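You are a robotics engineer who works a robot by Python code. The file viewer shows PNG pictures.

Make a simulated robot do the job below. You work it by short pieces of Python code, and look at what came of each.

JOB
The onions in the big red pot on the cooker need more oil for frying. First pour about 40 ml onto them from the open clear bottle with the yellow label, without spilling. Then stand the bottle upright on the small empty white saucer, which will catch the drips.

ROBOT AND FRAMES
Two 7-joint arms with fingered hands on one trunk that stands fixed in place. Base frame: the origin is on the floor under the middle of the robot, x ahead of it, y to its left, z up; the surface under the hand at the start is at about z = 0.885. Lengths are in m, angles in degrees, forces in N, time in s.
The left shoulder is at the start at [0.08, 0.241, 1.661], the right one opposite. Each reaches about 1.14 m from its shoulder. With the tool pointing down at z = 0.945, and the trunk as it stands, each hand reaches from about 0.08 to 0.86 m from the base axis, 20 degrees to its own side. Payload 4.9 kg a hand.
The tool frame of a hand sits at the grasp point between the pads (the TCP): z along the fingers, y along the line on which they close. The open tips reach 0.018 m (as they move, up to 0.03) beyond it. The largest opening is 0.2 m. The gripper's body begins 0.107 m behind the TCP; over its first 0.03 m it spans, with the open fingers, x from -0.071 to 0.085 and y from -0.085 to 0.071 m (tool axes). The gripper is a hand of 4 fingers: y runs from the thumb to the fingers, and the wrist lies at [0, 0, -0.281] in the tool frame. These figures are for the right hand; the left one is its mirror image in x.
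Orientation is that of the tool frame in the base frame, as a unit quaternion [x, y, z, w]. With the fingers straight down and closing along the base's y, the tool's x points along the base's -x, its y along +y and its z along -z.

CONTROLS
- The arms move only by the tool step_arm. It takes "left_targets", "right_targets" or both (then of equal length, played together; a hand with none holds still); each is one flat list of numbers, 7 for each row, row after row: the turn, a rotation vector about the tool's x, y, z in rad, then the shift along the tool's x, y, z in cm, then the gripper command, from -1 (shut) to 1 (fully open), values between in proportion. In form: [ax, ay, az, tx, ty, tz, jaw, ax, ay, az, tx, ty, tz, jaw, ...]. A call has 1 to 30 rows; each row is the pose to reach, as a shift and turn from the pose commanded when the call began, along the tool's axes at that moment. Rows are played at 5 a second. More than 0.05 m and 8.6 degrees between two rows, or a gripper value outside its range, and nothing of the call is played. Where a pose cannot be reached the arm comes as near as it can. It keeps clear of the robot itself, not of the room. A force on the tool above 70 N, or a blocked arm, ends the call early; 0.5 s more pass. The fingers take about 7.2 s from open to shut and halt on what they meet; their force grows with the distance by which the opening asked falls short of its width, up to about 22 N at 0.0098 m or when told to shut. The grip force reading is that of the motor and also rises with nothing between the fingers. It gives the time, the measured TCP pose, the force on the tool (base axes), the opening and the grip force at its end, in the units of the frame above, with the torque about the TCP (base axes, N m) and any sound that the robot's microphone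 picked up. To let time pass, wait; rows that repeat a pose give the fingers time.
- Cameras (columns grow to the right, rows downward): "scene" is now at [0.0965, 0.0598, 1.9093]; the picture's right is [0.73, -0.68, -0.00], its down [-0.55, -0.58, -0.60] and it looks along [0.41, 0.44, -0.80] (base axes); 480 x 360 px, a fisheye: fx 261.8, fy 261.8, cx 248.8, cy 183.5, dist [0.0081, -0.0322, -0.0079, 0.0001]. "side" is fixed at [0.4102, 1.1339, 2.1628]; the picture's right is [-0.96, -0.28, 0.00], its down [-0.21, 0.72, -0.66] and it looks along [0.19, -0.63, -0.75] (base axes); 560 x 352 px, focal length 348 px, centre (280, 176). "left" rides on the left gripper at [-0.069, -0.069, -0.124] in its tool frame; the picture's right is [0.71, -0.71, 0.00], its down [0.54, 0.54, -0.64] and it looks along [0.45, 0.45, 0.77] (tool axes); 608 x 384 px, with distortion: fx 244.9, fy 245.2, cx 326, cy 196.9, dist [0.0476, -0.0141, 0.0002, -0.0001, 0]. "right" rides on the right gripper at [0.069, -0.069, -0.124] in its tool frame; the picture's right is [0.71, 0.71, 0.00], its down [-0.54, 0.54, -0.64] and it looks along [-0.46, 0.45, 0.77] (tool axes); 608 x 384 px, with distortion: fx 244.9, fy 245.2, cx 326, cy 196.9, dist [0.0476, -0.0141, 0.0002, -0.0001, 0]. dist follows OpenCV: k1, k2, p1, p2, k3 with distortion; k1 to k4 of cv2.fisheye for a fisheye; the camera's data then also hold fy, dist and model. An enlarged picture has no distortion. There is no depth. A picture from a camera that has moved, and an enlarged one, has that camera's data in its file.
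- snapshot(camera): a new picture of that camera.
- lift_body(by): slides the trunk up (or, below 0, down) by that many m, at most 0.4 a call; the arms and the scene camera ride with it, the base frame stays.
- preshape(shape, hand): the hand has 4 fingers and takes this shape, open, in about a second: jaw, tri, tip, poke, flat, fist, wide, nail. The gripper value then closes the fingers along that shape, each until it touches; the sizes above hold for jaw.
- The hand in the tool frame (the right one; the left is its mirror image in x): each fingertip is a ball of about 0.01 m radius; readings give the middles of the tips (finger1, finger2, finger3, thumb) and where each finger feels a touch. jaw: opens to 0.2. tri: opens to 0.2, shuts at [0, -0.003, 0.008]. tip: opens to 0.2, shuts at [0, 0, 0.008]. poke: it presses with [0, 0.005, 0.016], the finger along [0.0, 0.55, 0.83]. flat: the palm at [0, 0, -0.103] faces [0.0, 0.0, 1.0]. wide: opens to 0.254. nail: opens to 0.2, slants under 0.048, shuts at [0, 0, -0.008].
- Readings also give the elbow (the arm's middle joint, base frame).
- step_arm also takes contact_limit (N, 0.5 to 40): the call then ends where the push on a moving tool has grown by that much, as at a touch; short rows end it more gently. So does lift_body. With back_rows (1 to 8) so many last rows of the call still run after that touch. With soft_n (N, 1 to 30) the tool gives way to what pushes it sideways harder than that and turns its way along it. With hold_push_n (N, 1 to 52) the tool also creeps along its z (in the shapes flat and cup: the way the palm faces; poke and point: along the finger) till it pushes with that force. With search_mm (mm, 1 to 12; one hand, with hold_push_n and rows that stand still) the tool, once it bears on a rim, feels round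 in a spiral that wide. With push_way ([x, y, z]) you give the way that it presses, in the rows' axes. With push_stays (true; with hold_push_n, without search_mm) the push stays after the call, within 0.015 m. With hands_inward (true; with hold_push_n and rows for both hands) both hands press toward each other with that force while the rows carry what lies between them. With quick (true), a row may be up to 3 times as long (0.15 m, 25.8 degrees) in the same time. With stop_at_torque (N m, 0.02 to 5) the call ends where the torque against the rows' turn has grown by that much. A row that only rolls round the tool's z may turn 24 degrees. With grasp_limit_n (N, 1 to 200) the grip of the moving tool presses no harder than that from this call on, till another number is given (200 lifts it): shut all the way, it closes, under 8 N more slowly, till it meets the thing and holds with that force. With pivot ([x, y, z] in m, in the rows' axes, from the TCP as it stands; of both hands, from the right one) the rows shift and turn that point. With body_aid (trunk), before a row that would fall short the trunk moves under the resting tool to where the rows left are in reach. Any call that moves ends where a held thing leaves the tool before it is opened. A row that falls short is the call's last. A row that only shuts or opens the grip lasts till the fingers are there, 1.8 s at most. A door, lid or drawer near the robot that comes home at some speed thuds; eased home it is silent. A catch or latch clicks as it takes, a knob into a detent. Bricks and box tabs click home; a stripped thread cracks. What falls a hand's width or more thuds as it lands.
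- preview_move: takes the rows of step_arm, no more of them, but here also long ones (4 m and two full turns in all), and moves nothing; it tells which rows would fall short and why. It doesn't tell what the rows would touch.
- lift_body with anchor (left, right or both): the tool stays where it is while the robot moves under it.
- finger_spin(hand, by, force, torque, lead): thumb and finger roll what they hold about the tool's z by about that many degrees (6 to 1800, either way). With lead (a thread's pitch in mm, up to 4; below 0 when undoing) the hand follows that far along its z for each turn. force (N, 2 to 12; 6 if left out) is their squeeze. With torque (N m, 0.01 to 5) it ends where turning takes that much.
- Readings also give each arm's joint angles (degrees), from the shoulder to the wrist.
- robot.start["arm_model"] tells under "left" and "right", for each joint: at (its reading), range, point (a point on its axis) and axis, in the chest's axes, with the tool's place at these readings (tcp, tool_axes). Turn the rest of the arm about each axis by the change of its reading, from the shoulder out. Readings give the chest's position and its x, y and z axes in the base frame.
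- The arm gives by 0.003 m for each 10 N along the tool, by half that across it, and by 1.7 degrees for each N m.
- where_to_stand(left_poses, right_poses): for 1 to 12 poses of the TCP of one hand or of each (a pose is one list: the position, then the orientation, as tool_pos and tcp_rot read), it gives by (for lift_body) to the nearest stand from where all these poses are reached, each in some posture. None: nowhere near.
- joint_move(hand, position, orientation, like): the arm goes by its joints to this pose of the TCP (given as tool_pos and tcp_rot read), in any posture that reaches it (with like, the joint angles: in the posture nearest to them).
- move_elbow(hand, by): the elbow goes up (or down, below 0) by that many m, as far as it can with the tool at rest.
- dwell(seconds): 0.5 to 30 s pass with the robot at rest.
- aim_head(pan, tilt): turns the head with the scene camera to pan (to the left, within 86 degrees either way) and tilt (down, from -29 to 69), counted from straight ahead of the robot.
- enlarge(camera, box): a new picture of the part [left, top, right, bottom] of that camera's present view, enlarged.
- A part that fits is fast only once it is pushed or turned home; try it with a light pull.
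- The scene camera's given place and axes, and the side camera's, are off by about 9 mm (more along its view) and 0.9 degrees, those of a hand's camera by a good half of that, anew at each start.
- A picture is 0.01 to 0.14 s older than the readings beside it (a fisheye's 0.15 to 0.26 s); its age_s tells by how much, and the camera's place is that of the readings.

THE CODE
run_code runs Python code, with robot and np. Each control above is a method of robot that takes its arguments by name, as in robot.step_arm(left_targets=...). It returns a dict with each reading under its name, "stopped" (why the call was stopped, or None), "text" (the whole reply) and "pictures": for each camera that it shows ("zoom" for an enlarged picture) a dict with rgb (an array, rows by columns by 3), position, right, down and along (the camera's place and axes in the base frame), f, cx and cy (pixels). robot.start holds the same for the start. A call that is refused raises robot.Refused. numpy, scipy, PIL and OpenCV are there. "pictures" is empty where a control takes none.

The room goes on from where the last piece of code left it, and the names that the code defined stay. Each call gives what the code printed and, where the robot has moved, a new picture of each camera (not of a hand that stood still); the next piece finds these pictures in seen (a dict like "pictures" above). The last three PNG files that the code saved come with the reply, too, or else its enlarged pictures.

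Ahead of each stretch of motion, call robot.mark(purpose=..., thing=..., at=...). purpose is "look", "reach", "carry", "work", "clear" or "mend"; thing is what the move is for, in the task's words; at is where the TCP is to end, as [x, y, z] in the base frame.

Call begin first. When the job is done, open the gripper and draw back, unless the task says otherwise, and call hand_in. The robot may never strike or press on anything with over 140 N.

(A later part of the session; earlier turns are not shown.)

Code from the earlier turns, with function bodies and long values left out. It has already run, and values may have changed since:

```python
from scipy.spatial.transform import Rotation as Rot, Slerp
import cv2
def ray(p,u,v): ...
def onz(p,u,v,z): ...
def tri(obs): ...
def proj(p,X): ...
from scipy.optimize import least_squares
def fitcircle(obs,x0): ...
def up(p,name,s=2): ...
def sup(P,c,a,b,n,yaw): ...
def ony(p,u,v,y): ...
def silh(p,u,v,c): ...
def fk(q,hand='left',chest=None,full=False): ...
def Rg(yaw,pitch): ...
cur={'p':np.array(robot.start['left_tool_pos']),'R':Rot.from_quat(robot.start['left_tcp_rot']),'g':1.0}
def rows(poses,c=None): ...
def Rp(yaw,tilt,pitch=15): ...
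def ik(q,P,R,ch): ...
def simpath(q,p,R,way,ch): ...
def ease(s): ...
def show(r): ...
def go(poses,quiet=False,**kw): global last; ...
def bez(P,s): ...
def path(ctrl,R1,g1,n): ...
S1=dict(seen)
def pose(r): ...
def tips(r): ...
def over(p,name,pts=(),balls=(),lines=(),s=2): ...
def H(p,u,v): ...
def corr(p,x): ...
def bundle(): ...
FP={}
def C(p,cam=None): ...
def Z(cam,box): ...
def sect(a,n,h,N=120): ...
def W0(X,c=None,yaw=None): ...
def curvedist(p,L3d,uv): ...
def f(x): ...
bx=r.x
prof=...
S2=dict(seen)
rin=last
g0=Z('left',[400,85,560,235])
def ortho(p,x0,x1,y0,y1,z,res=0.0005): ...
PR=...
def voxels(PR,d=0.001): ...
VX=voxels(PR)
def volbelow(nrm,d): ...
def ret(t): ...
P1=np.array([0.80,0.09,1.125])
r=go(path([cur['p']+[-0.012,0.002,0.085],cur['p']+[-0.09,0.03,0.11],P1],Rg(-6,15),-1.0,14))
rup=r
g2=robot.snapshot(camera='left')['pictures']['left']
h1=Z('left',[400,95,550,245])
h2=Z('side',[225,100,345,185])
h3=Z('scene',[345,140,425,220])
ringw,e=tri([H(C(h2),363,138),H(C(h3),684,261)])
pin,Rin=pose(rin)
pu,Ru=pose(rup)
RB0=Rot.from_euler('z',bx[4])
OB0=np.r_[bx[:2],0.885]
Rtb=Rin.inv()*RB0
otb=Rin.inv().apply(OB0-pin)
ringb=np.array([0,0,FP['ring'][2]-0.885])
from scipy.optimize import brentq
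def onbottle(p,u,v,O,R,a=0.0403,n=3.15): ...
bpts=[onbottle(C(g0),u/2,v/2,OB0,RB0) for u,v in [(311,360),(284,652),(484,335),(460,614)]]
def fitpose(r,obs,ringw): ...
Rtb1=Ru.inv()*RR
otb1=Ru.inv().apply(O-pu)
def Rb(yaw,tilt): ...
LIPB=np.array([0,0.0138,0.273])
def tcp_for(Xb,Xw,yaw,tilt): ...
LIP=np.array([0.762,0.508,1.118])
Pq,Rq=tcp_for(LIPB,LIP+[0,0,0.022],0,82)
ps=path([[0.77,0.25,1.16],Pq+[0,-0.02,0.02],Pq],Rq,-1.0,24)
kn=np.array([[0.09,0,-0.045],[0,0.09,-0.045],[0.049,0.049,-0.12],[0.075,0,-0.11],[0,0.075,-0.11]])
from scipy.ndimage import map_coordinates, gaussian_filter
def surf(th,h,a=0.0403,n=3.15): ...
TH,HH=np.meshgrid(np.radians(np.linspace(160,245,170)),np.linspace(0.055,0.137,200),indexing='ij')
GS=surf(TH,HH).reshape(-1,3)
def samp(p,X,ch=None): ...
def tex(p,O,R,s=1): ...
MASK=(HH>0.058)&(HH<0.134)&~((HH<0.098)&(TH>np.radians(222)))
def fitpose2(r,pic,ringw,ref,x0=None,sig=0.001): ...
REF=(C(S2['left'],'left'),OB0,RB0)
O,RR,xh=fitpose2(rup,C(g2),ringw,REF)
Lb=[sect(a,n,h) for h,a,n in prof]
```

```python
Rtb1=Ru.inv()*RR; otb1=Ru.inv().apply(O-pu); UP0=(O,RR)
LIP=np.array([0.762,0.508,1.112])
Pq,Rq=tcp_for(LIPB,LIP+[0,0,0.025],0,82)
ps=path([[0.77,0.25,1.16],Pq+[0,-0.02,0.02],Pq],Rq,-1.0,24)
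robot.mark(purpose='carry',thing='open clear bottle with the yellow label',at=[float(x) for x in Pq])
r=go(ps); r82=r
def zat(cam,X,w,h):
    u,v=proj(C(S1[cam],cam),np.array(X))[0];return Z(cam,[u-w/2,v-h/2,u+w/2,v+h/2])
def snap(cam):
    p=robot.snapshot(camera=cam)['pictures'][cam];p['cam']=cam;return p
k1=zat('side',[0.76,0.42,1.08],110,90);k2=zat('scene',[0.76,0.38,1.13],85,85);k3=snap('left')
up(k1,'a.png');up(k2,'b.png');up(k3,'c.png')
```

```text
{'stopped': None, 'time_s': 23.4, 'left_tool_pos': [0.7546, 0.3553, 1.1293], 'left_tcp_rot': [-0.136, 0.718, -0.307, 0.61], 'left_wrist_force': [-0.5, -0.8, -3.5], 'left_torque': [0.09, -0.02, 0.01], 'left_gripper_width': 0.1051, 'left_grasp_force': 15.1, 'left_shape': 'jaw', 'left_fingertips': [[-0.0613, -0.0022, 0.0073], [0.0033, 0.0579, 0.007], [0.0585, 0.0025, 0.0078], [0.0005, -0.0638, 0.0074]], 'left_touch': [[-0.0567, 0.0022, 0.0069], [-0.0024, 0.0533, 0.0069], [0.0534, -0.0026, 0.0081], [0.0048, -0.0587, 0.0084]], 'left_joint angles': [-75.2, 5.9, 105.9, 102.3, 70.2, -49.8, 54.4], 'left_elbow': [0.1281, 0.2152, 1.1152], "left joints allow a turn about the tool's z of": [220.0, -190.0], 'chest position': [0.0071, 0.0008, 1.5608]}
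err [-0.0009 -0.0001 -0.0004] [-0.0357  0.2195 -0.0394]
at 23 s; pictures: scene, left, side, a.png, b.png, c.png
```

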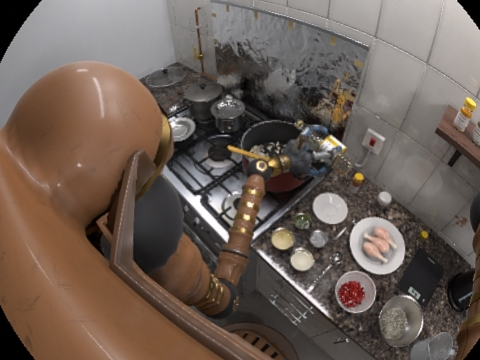

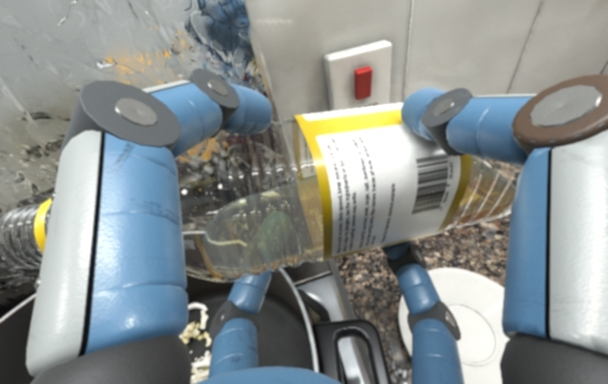

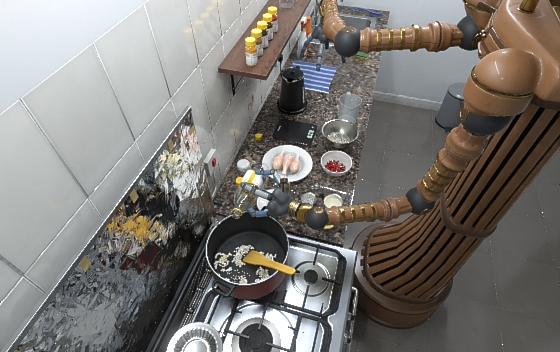

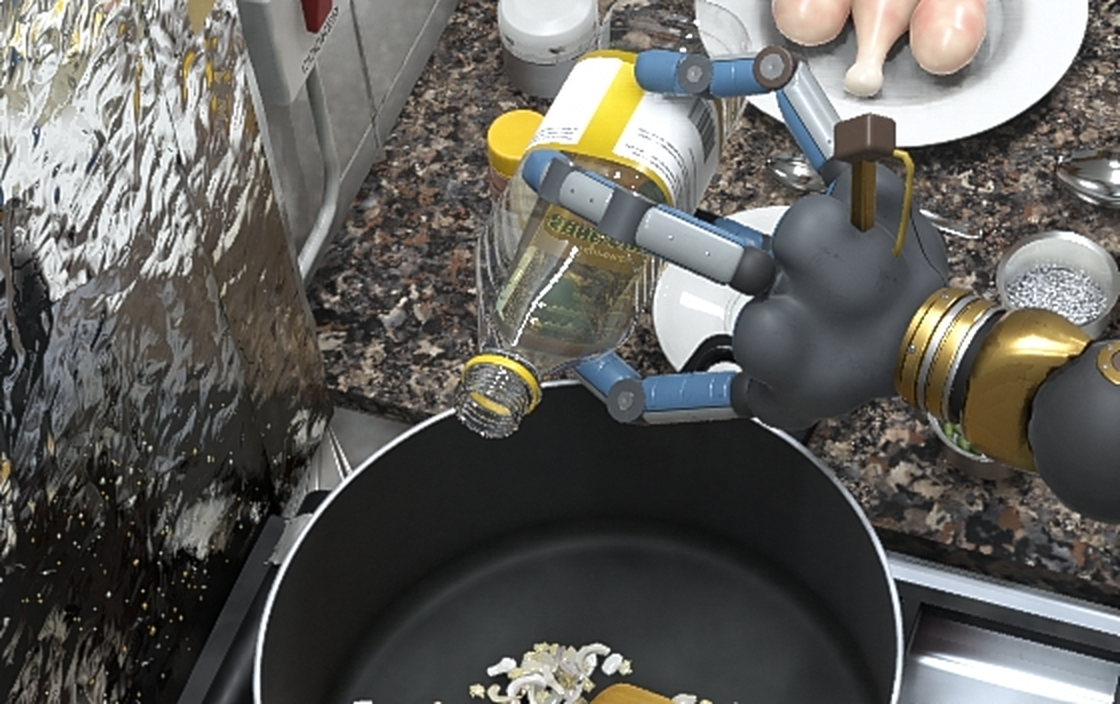

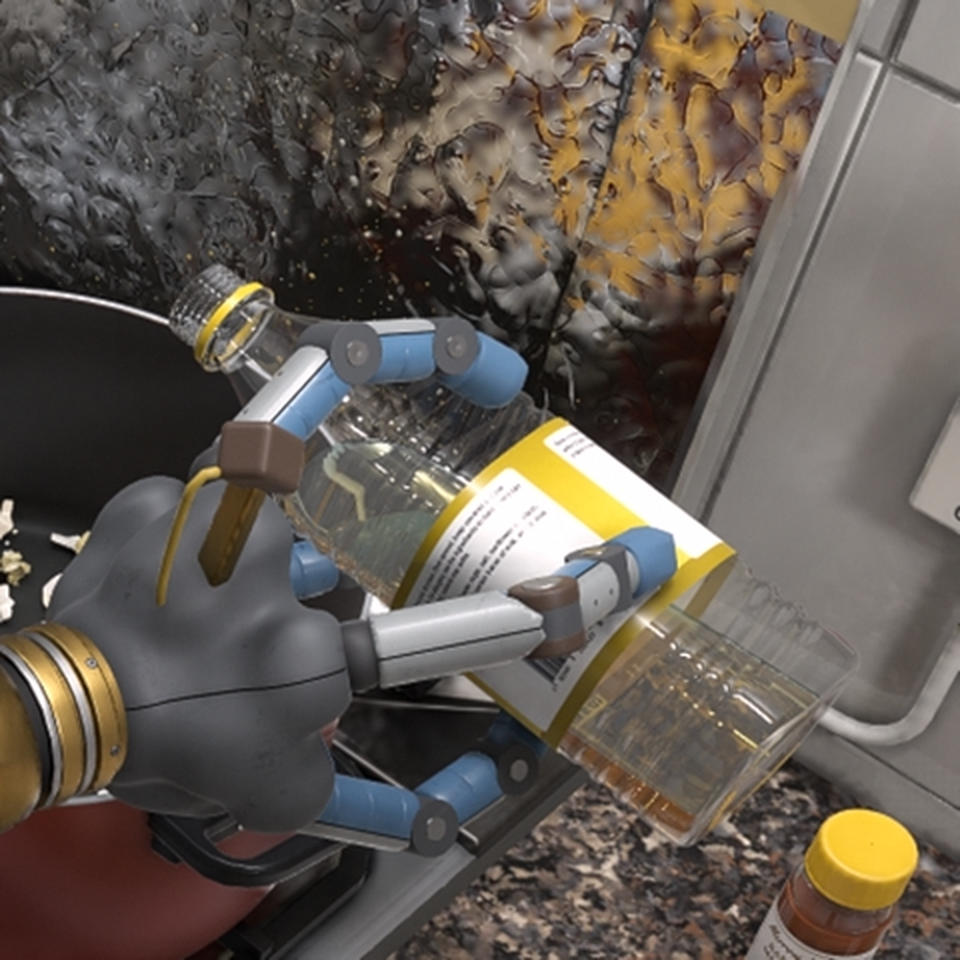

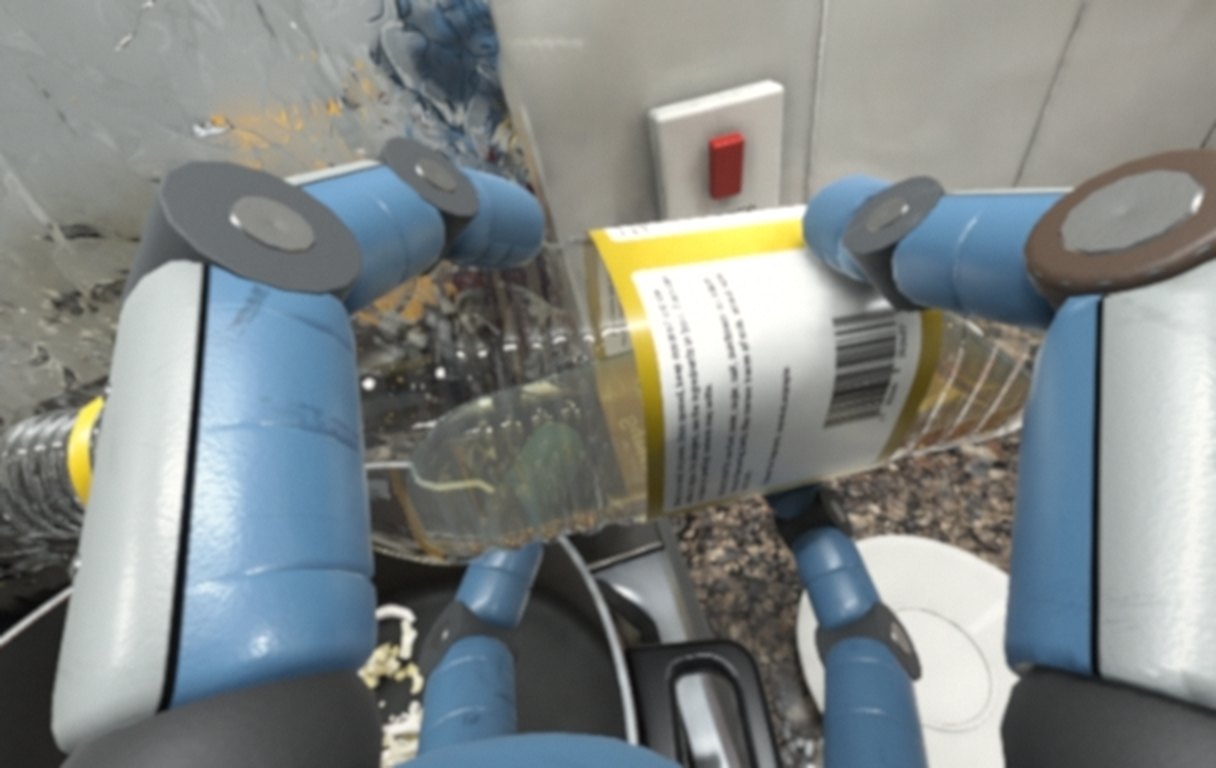

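```python
ringw,e=tri([H(C(k1),501,385),H(C(k2),232,324)]);print(ringw,e)
MASK=(HH>0.063)&(HH<0.130)&~((HH<0.098)&(TH>np.radians(222)))
O,RR,x82=fitpose2(r82,C(k3),ringw,REF,xh);ax=RR.apply([0,0,1]);print('tilt',np.degrees(np.arccos(ax[2])),'lip',O+RR.apply(LIPB),RR.apply([1,0,0]))
def level(R,V):
    n=R.inv().apply([0,0,1]);s=VX@n;return n,brentq(lambda d:np.clip((d-s)/0.001+0.5,0,1).sum()*1e-3-V,-0.3,0.3,xtol=1e-6)
def outline(n,d):
    hh=np.linspace(PR[0,0],PR[-1,0],140);A=[];B=[]
    for h in hh:
        S_=sect(np.interp(h,PR[:,0],PR[:,1]),np.interp(h,PR[:,0],PR[:,2]),h);f=S_@n-d
        idx=np.where(f[:-1]*f[1:]<0)[0]
        if len(idx)==2:
            q=sorted([S_[i]+(S_[i+1]-S_[i])*f[i]/(f[i]-f[i+1]) for i in idx],key=lambda x:x[0]);A.append(q[0]);B.append(q[1])
    return np.array(A+B[::-1]+A[:1])
ol=[O+RR.apply(outline(*level(RR,264)))]
k4=Z('left',[175,165,345,290]);k5=zat('scene',O+RR.apply([0,0,0.03]),32,32)
over(C(k4),'a.png',lines=ol);over(C(k5),'b.png',lines=ol+[O+RR.apply(Lb[4])]);over(C(k1),'c.png',lines=ol+[O+RR.apply(Lb[-1])])
W=[]
for i in range(3):
    d=robot.dwell(seconds=4);W.append(d);print(d['time_s'],{k:d[k] for k in d if 'force' in k or 'torque' in k})
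```

```text
[0.7618 0.4903 1.1507] [np.float64(0.001160357084751312), np.float64(0.0011603570847512176)]
[0.001  0.0015 0.0034] [-0.3317 -0.9956 -1.1075] 49.10373332216232 ring res [ 0.3066  1.3391 -3.1781]
tilt 82.07468634637225 lip [0.7623 0.511  1.1363] [ 1.     -0.0074 -0.0002]
27.4 {'left_wrist_force': [-0.1, -0.6, -3.4], 'left_mean force': [-0.14, 0.01, -2.52], 'left_torque': [0.09, 0.0, 0.0], 'left_grasp_force': 15.1, 'right_wrist_force': [-0.4, -0.7, -0.3], 'right_mean force': [-0.15, -0.07, -0.11], 'right_torque': [0.01, -0.01, -0.03], 'right_grasp_force': 0.0}
31.4 {'left_wrist_force': [0.5, 0.4, -2.1], 'left_mean force': [0.12, -0.21, -2.49], 'left_torque': [0.07, -0.01, -0.02], 'left_grasp_force': 15.2, 'right_wrist_force': [0.2, -0.1, -1.6], 'right_mean force': [0.12, -0.12, 0.12], 'right_torque': [-0.01, -0.01, 0.02], 'right_grasp_force': 0.0}
35.4 {'left_wrist_force': [-0.6, 0.1, -2.8], 'left_mean force': [-0.04, 0.03, -2.63], 'left_torque': [0.07, 0.0, 0.01], 'left_grasp_force': 15.0, 'right_wrist_force': [0.7, -0.6, -0.1], 'right_mean force': [-0.01, 0.06, 0.17], 'right_torque': [-0.02, -0.04, 0.01], 'right_grasp_force': 0.2}
at 35 s; pictures: scene, side, a.png, b.png, c.png
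```

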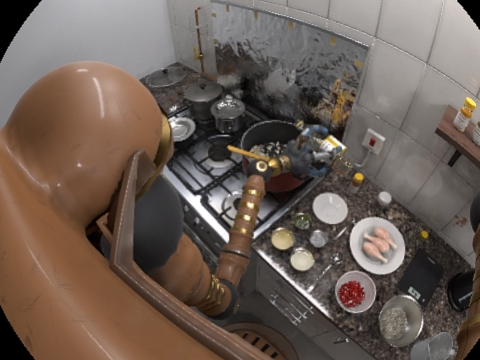

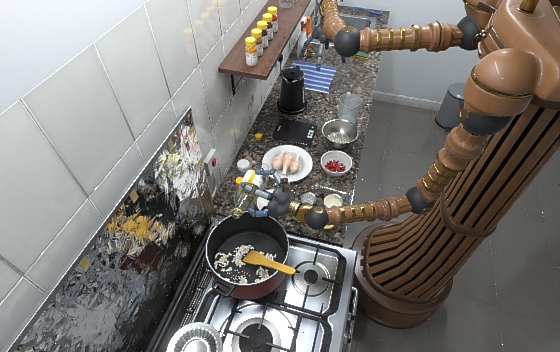

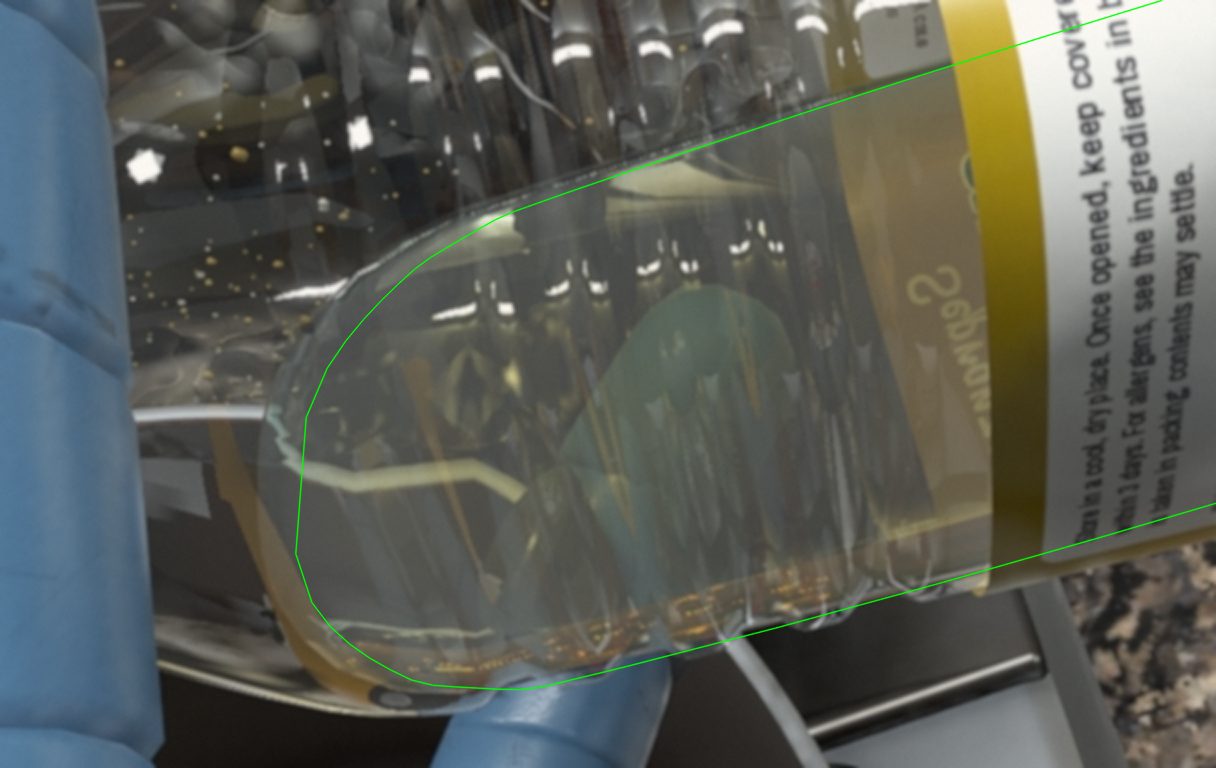

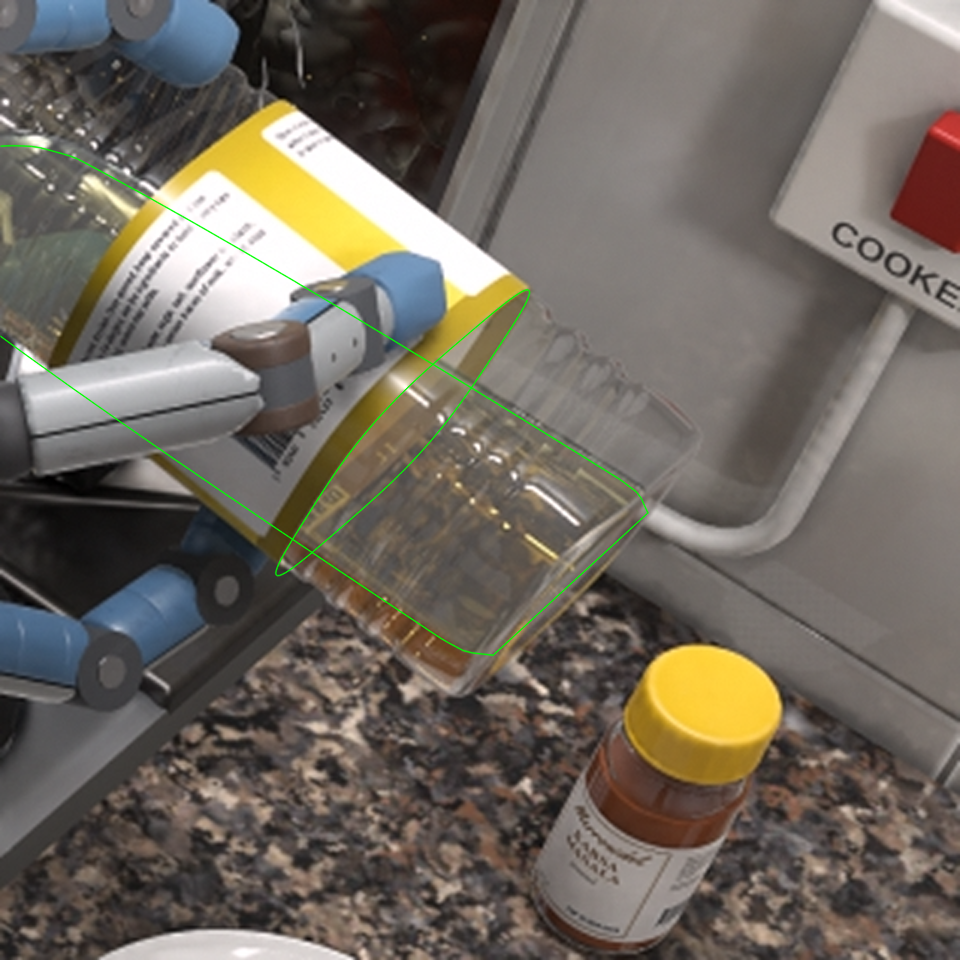

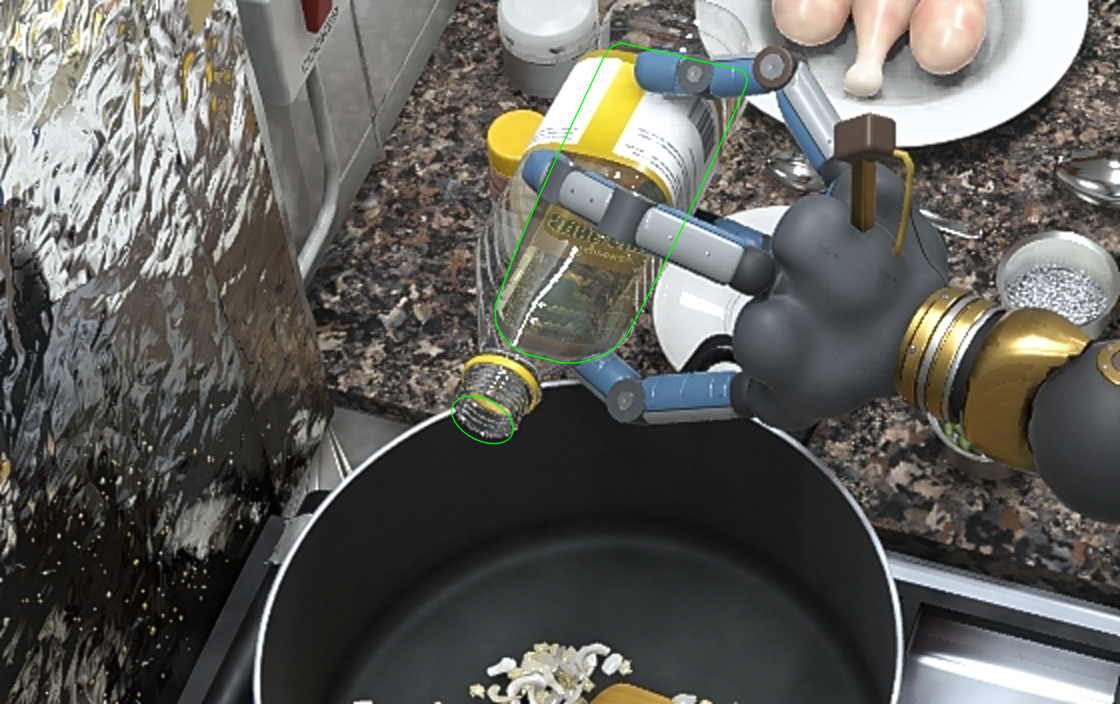

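```python
BOXF=[270,140,350,204]; BOXN=[270,225,350,289]
M=[]
def look(r):
    m=dict(r=r,far=Z('left',BOXF),mid=Z('left',[175,165,345,290]),side=zat('side',[0.762,0.5,1.06],94,59));M.append(m);return m
m=look(W[-1])
def pp(t): return (*tcp_for(LIPB,LIP+[0,0,0.025*(92-t)/10],0,t),-1.0)
tilt=82.0
def tiltto(t,n,hold=0):
    global tilt
    ps=[pp(tilt+(t-tilt)*ease(s)) for s in np.linspace(0,1,n+1)[1:]];ps+=ps[-1:]*hold
    r=go(ps,quiet=True);tilt=t
    p,R=pose(r);print('t',r['time_s'],'cmd',t,'meas',np.degrees(np.arccos((R*Rtb1).apply([0,0,1])[2])).round(2),'roll',np.degrees((R*Rtb1).apply([1,0,0])[2]).round(2),p,r.get('left_mean force'),r['left_wrist_force'],[(k,r[k]) for k in r if 'sound' in k or 'hear' in k])
    return r
robot.mark(purpose='work',thing='pour oil from the bottle onto the onions in the big red pot',at=[float(x) for x in pp(92.5)[0]])
r=tiltto(89,8);m=look(r)
up(np.vstack([np.hstack([M[0]['far']['rgb'],M[1]['far']['rgb']]),np.hstack([M[0]['mid']['rgb'],M[1]['mid']['rgb']])]),'a.png',1);up(m['side'],'b.png')
```

```text
t 37.4 cmd 89 meas 89.12 roll -0.1 [0.7551 0.3558 1.1295] None [0.5, 0.0, -3.2] []
at 38 s; pictures: scene, left, side, a.png, b.png
```

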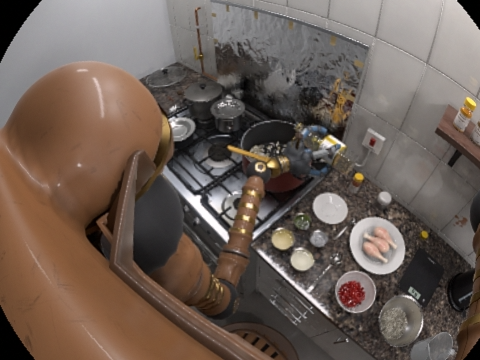

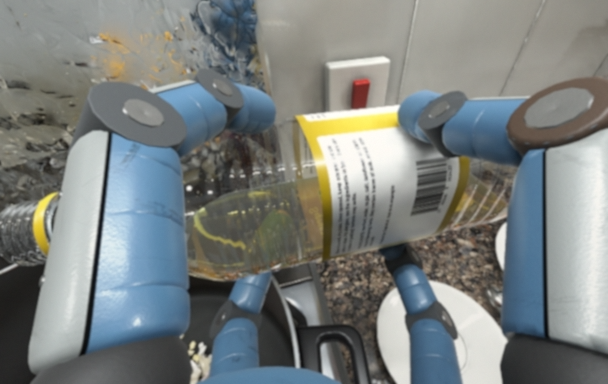

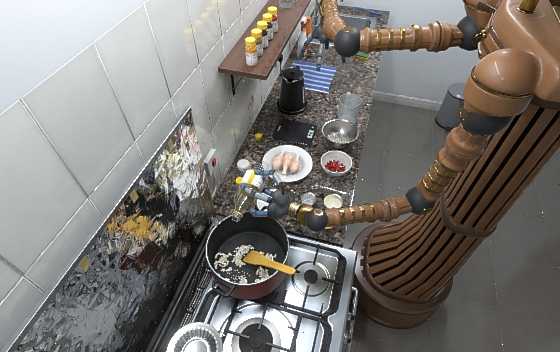

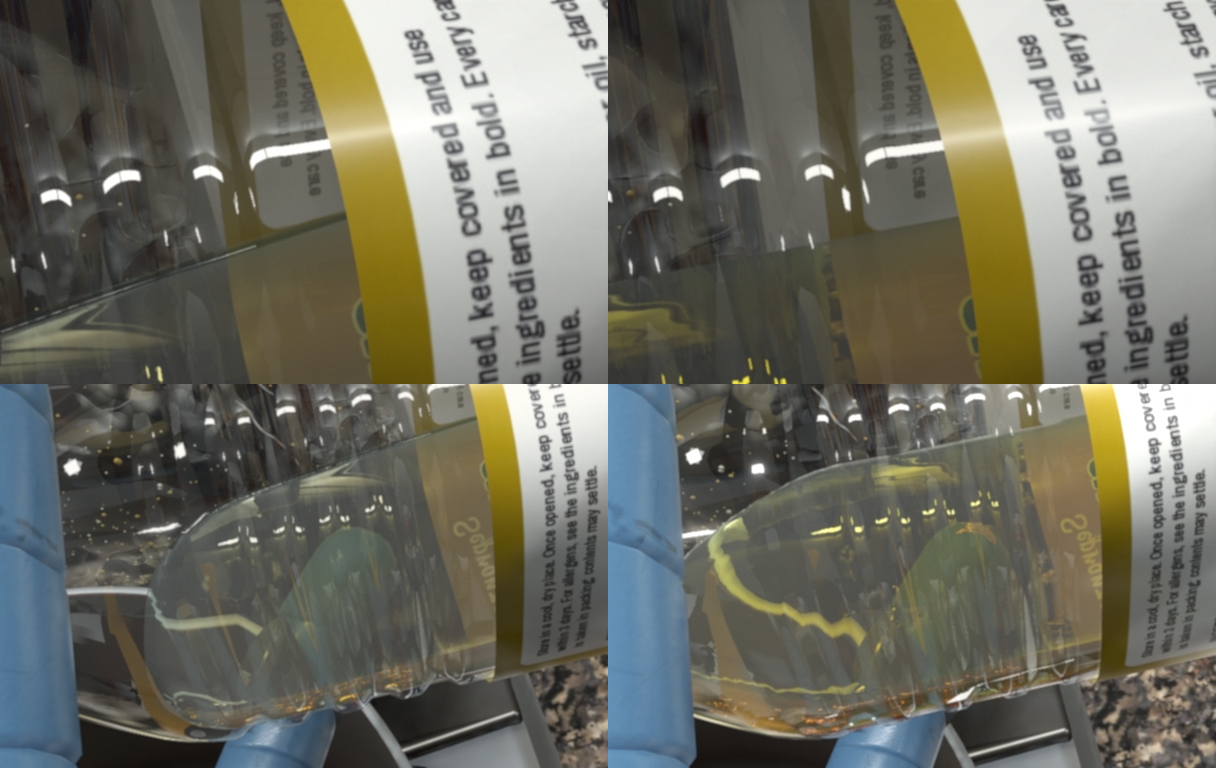

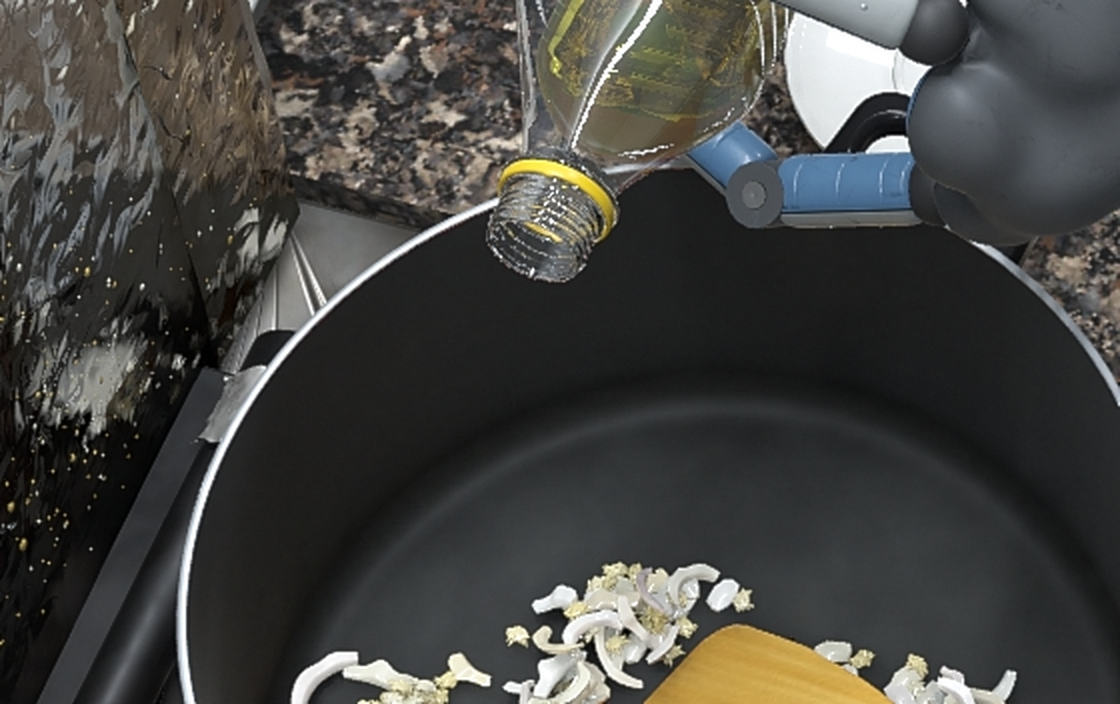

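```python
for d in [r82]+W+[r]: print(d['time_s'],d['left_gripper_width'],d['left_grasp_force'],d['left_fingertips'])
r89=r
m=look(r);m['raw']=snap('left');m['base']=zat('scene',O+RR.apply([0,0,0.03])+[0,0,0.01],32,32);m['neck']=zat('scene',[0.762,0.47,1.13],32,32)
up(np.vstack([np.hstack([M[1]['far']['rgb'],M[2]['far']['rgb']]),np.hstack([k3['rgb'],m['raw']['rgb']])]),'a.png',1);up(m['base'],'b.png');up(m['neck'],'c.png')
```

```text
23.4 0.1051 15.1 [[-0.0613, -0.0022, 0.0073], [0.0033, 0.0579, 0.007], [0.0585, 0.0025, 0.0078], [0.0005, -0.0638, 0.0074]]
27.4 0.1051 15.1 [[-0.0613, -0.0022, 0.0073], [0.0033, 0.0579, 0.007], [0.0585, 0.0025, 0.0078], [0.0005, -0.0638, 0.0074]]
31.4 0.1051 15.2 [[-0.0613, -0.0022, 0.0073], [0.0033, 0.0579, 0.007], [0.0585, 0.0025, 0.0078], [0.0005, -0.0638, 0.0074]]
35.4 0.1051 15.0 [[-0.0613, -0.0022, 0.0073], [0.0033, 0.0579, 0.007], [0.0585, 0.0025, 0.0078], [0.0005, -0.0638, 0.0074]]
37.4 0.1018 14.9 [[-0.0597, -0.0036, 0.0076], [0.0044, 0.0579, 0.0078], [0.0589, 0.0053, 0.0081], [-0.0004, -0.0621, 0.0083]]
at 38 s; pictures: a.png, b.png, c.png
```

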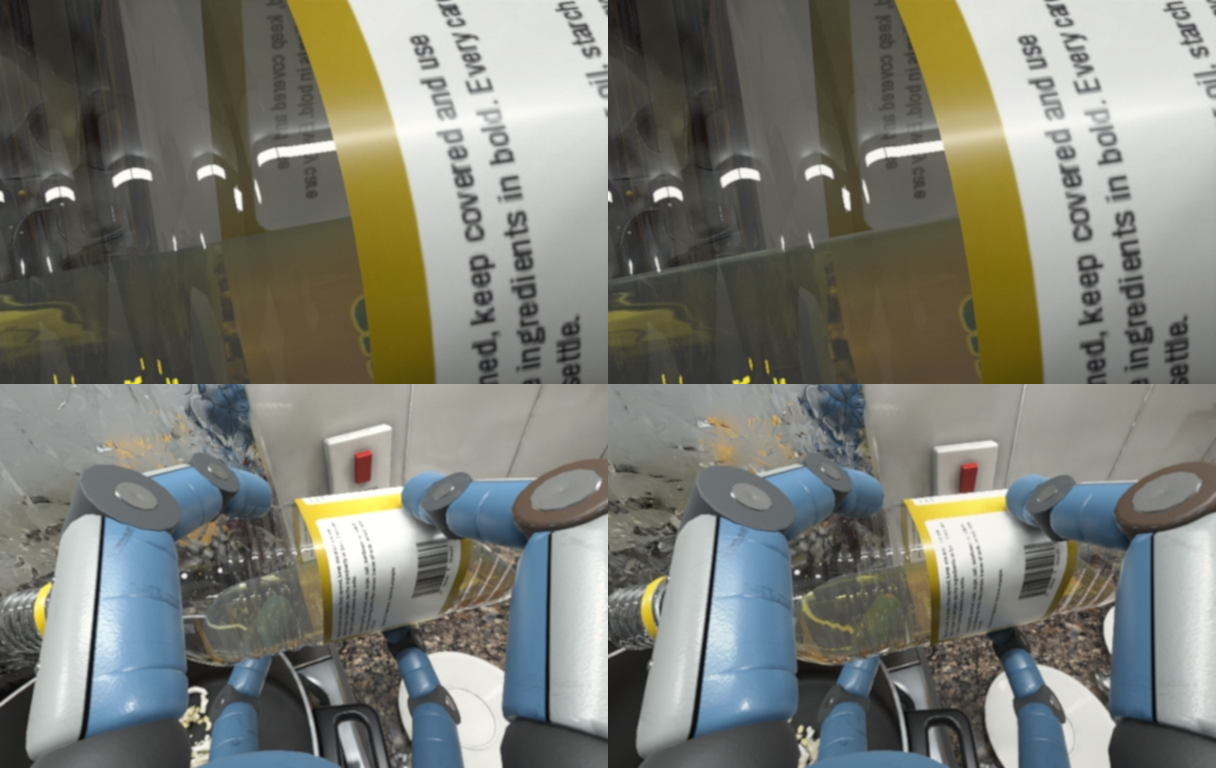

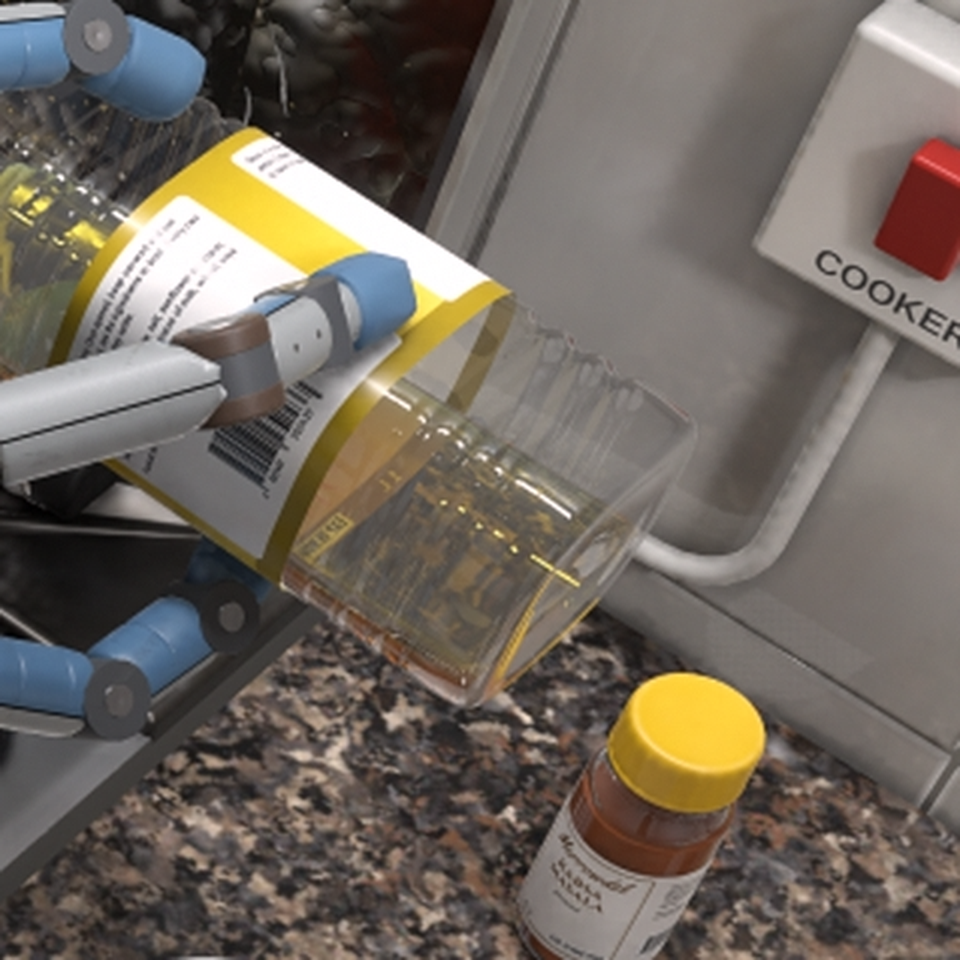

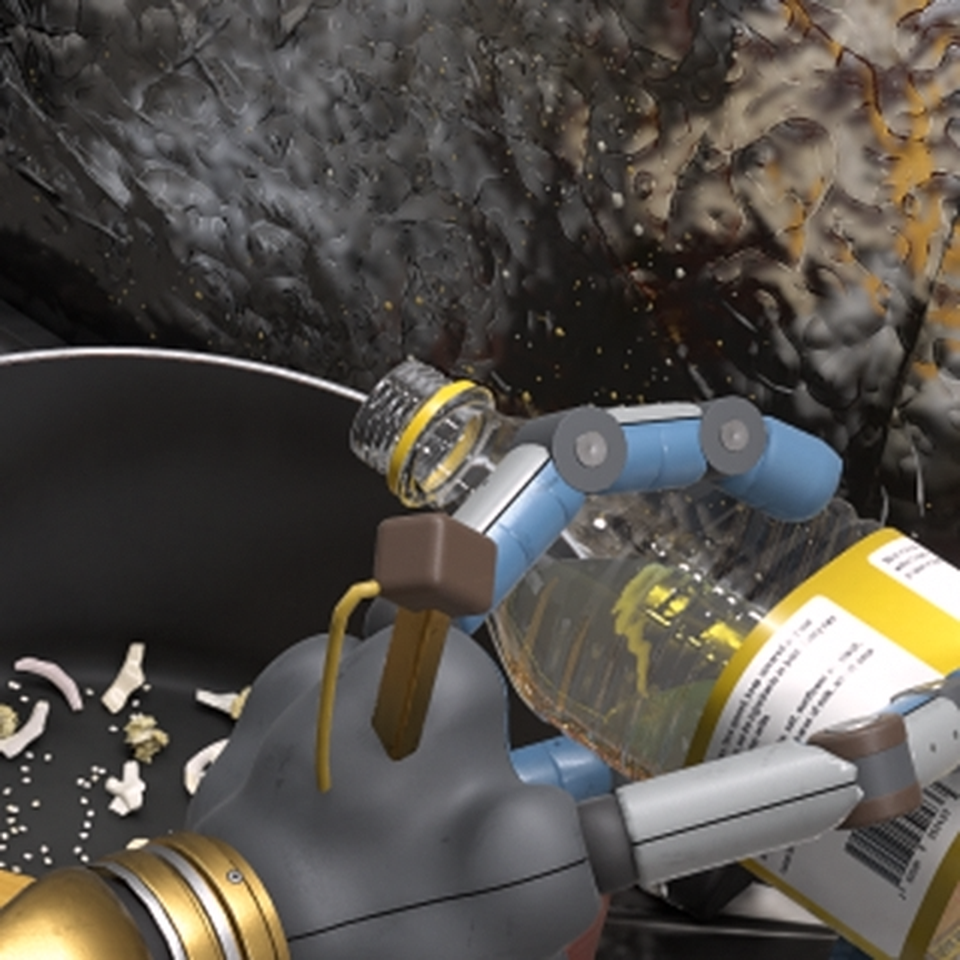

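```python
ringw,e=tri([H(C(m['side']),557,200),H(C(m['neck']),438,441)]);print(ringw,e)
O,RR,x89=fitpose2(r89,C(m['raw']),ringw,REF,x82);print('tilt',np.degrees(np.arccos(RR.apply([0,0,1])[2])),'lip',O+RR.apply(LIPB))
def camR(p): return Rot.from_matrix(np.stack([p['right'],p['down'],p['along']],1))
cp=C(m['raw']);Rcb=camR(cp).inv()*RR;ocb=camR(cp).inv().apply(O-cp['position'])
def bpose(p):
    p=C(p);return p['position']+camR(p).apply(ocb),camR(p)*Rcb
FREF=m['far']
def shift(p,box,ref=None):
    ref=ref or FREF
    a=cv2.cvtColor(ref['rgb'],cv2.COLOR_RGB2GRAY).astype(np.float32);b=cv2.cvtColor(p['rgb'],cv2.COLOR_RGB2GRAY).astype(np.float32)
    x0,y0,x1,y1=box;k=18
    s=cv2.matchTemplate(b[y0-k:y1+k,x0-k:x1+k],a[y0:y1,x0:x1],cv2.TM_CCOEFF_NORMED);i,j=np.unravel_index(s[1:-1,1:-1].argmax(),(2*k-1,2*k-1));i+=1;j+=1
    pk=lambda l,c,r_:0.5*(l-r_)/(l-2*c+r_)
    return np.array([j-k+pk(*s[i,j-1:j+2]),i-k+pk(*s[i-1:i+2,j])])
def farwall(p,u,v):
    O,R=bpose(p);o,d=ray(C(p),u,v);o=R.inv().apply(o-O);d=R.inv().apply(d)
    ts=np.arange(0.3,0.05,-0.0005);X=o+ts[:,None]*d;F=abs(X[:,0]/0.0388)**3.2+abs(X[:,1]/0.0388)**3.2-1;i=np.argmax(F<0)
    return o+(ts[i-1]-0.0005*F[i-1]/(F[i-1]-F[i]))*d
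def vol_at(p,u,v,sh=(0,0)):
    n=bpose(p)[1].inv().apply([0,0,1]);return volbelow(n,n@farwall(p,u-sh[0],v-sh[1]))
def edge(p,u0,u1,slope):
    im=p['rgb'].astype(float);us=np.arange(u0,u1);uc=us.mean();vs=np.arange(195,330)
    U,V=np.meshgrid(us,vs);V=V+slope*(U-uc)
    return uc,vs,np.stack([np.median(map_coordinates(im[...,c],[V,U],order=1),1) for c in range(3)],1)
def gauge(m):
    p=m['far'];O,R=bpose(p);t=np.degrees(np.arccos(R.apply([0,0,1])[2]))
    sf=shift(p,(262,60,305,135));sn=shift(p,(410,40,520,340))
    slope=-0.19+(t-89)*0.021
    uc,vs,pr=edge(p,150,205,slope);y=gaussian_filter(np.log(pr[:,1]/pr[:,2]),1.0)
    lo=np.median(y[10:30]);hi=np.median(y[-35:-10]);th=(lo+hi)/2
    k=np.argmin(np.cumsum(y-th));v=vs[k]+np.clip((th-y[k])/(y[k+1]-y[k]),0,1)
    m['V']=vol_at(p,uc+.5,v+.5,sf);m['t']=t
    print('tilt %.2f roll %.2f'%(t,np.degrees(R.apply([1,0,0])[2])),'shift',sf.round(1),sn.round(1),'edge %.1f'%v,'V %.1f'%m['V'],'ret %.0f'%ret(t));return m['V']
for mm in M: gauge(mm)
print(vol_at(FREF,177,250),vol_at(FREF,177,270),farwall(FREF,177,250),vol_at(FREF,320,222))
def strip(ms,name='a.png'):
    ims=[np.clip(mm['far']['rgb'][170:310,100:380].astype(float)*1.9,0,255).astype(np.uint8) for mm in ms]
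    if len(ims)%2: ims.append(ims[0]*0)
    up(np.vstack([np.hstack(ims[i:i+2]) for i in range(0,len(ims),2)]),name,2.5)
strip(M)
```

```text
[0.7618 0.4909 1.1357] [np.float64(0.0009610534655824244), np.float64(0.0009610534655822381)]
[-0.0002  0.0014  0.0015] [ 0.5786 -0.7578 -1.2756] 39.295323574130464 ring res [ 0.1034  0.6143 -2.8073]
tilt 88.2544168070956 lip [0.7622 0.5095 1.1197]
tilt 81.08 roll 0.27 shift [ 0.7 -2. ] [-4.  -5.7] edge 251.2 V 299.0 ret 766
tilt 88.27 roll 0.32 shift [-0. -0.] [-0. -0.] edge 252.3 V 218.5 ret 417
tilt 88.25 roll 0.32 shift [ 0. -0.] [-0.  0.] edge 251.4 V 220.5 ret 418
224.46887810298165 186.20787297747674 [0.0367 0.0219 0.1441] 226.3471215225425
at 38 s; pictures: a.png
```

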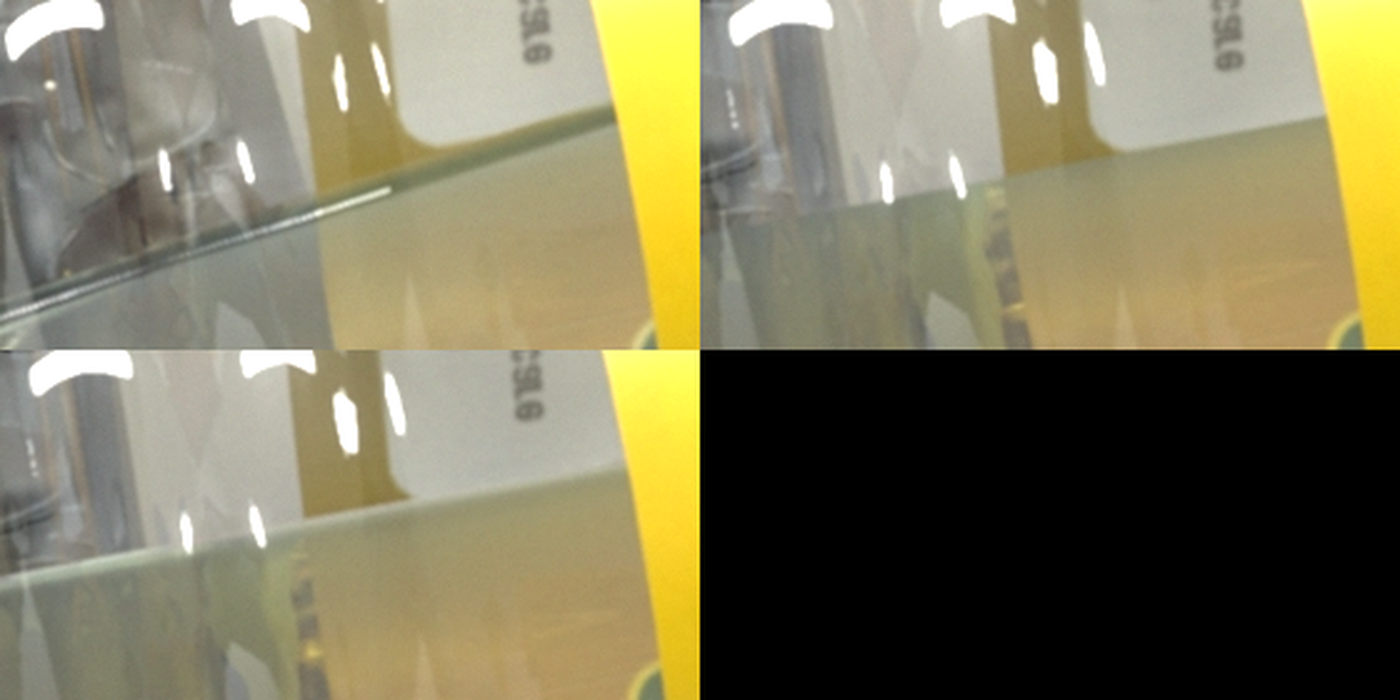

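```python
d=robot.dwell(seconds=20);W.append(d);print(d['time_s'],d['left_mean force'],d['left_torque'],d['right_mean force'],d['left_gripper_width'],d['left_fingertips'])
m=look(d);m['base']=zat('scene',O+RR.apply([0,0,0.03]),32,32);gauge(m)
ol=[O+RR.apply(outline(*level(RR,264)))]
over(C(m['mid']),'a.png',lines=ol+[O+RR.apply(Lb[5])]);over(C(m['base']),'b.png',lines=ol+[O+RR.apply(Lb[4])]);over(C(m['side']),'c.png',lines=ol+[O+RR.apply(Lb[-1])])
```

```text
58.0 [0.07, 0.02, -2.58] [0.06, 0.02, 0.03] [0.03, 0.01, -0.02] 0.1018 [[-0.0597, -0.0036, 0.0076], [0.0044, 0.0579, 0.0078], [0.0589, 0.0053, 0.0081], [-0.0004, -0.0621, 0.0083]]
tilt 88.25 roll 0.32 shift [ 0. -0.] [0. 0.] edge 252.4 V 218.6 ret 418
at 58 s; pictures: scene, side, a.png, b.png, c.png
```

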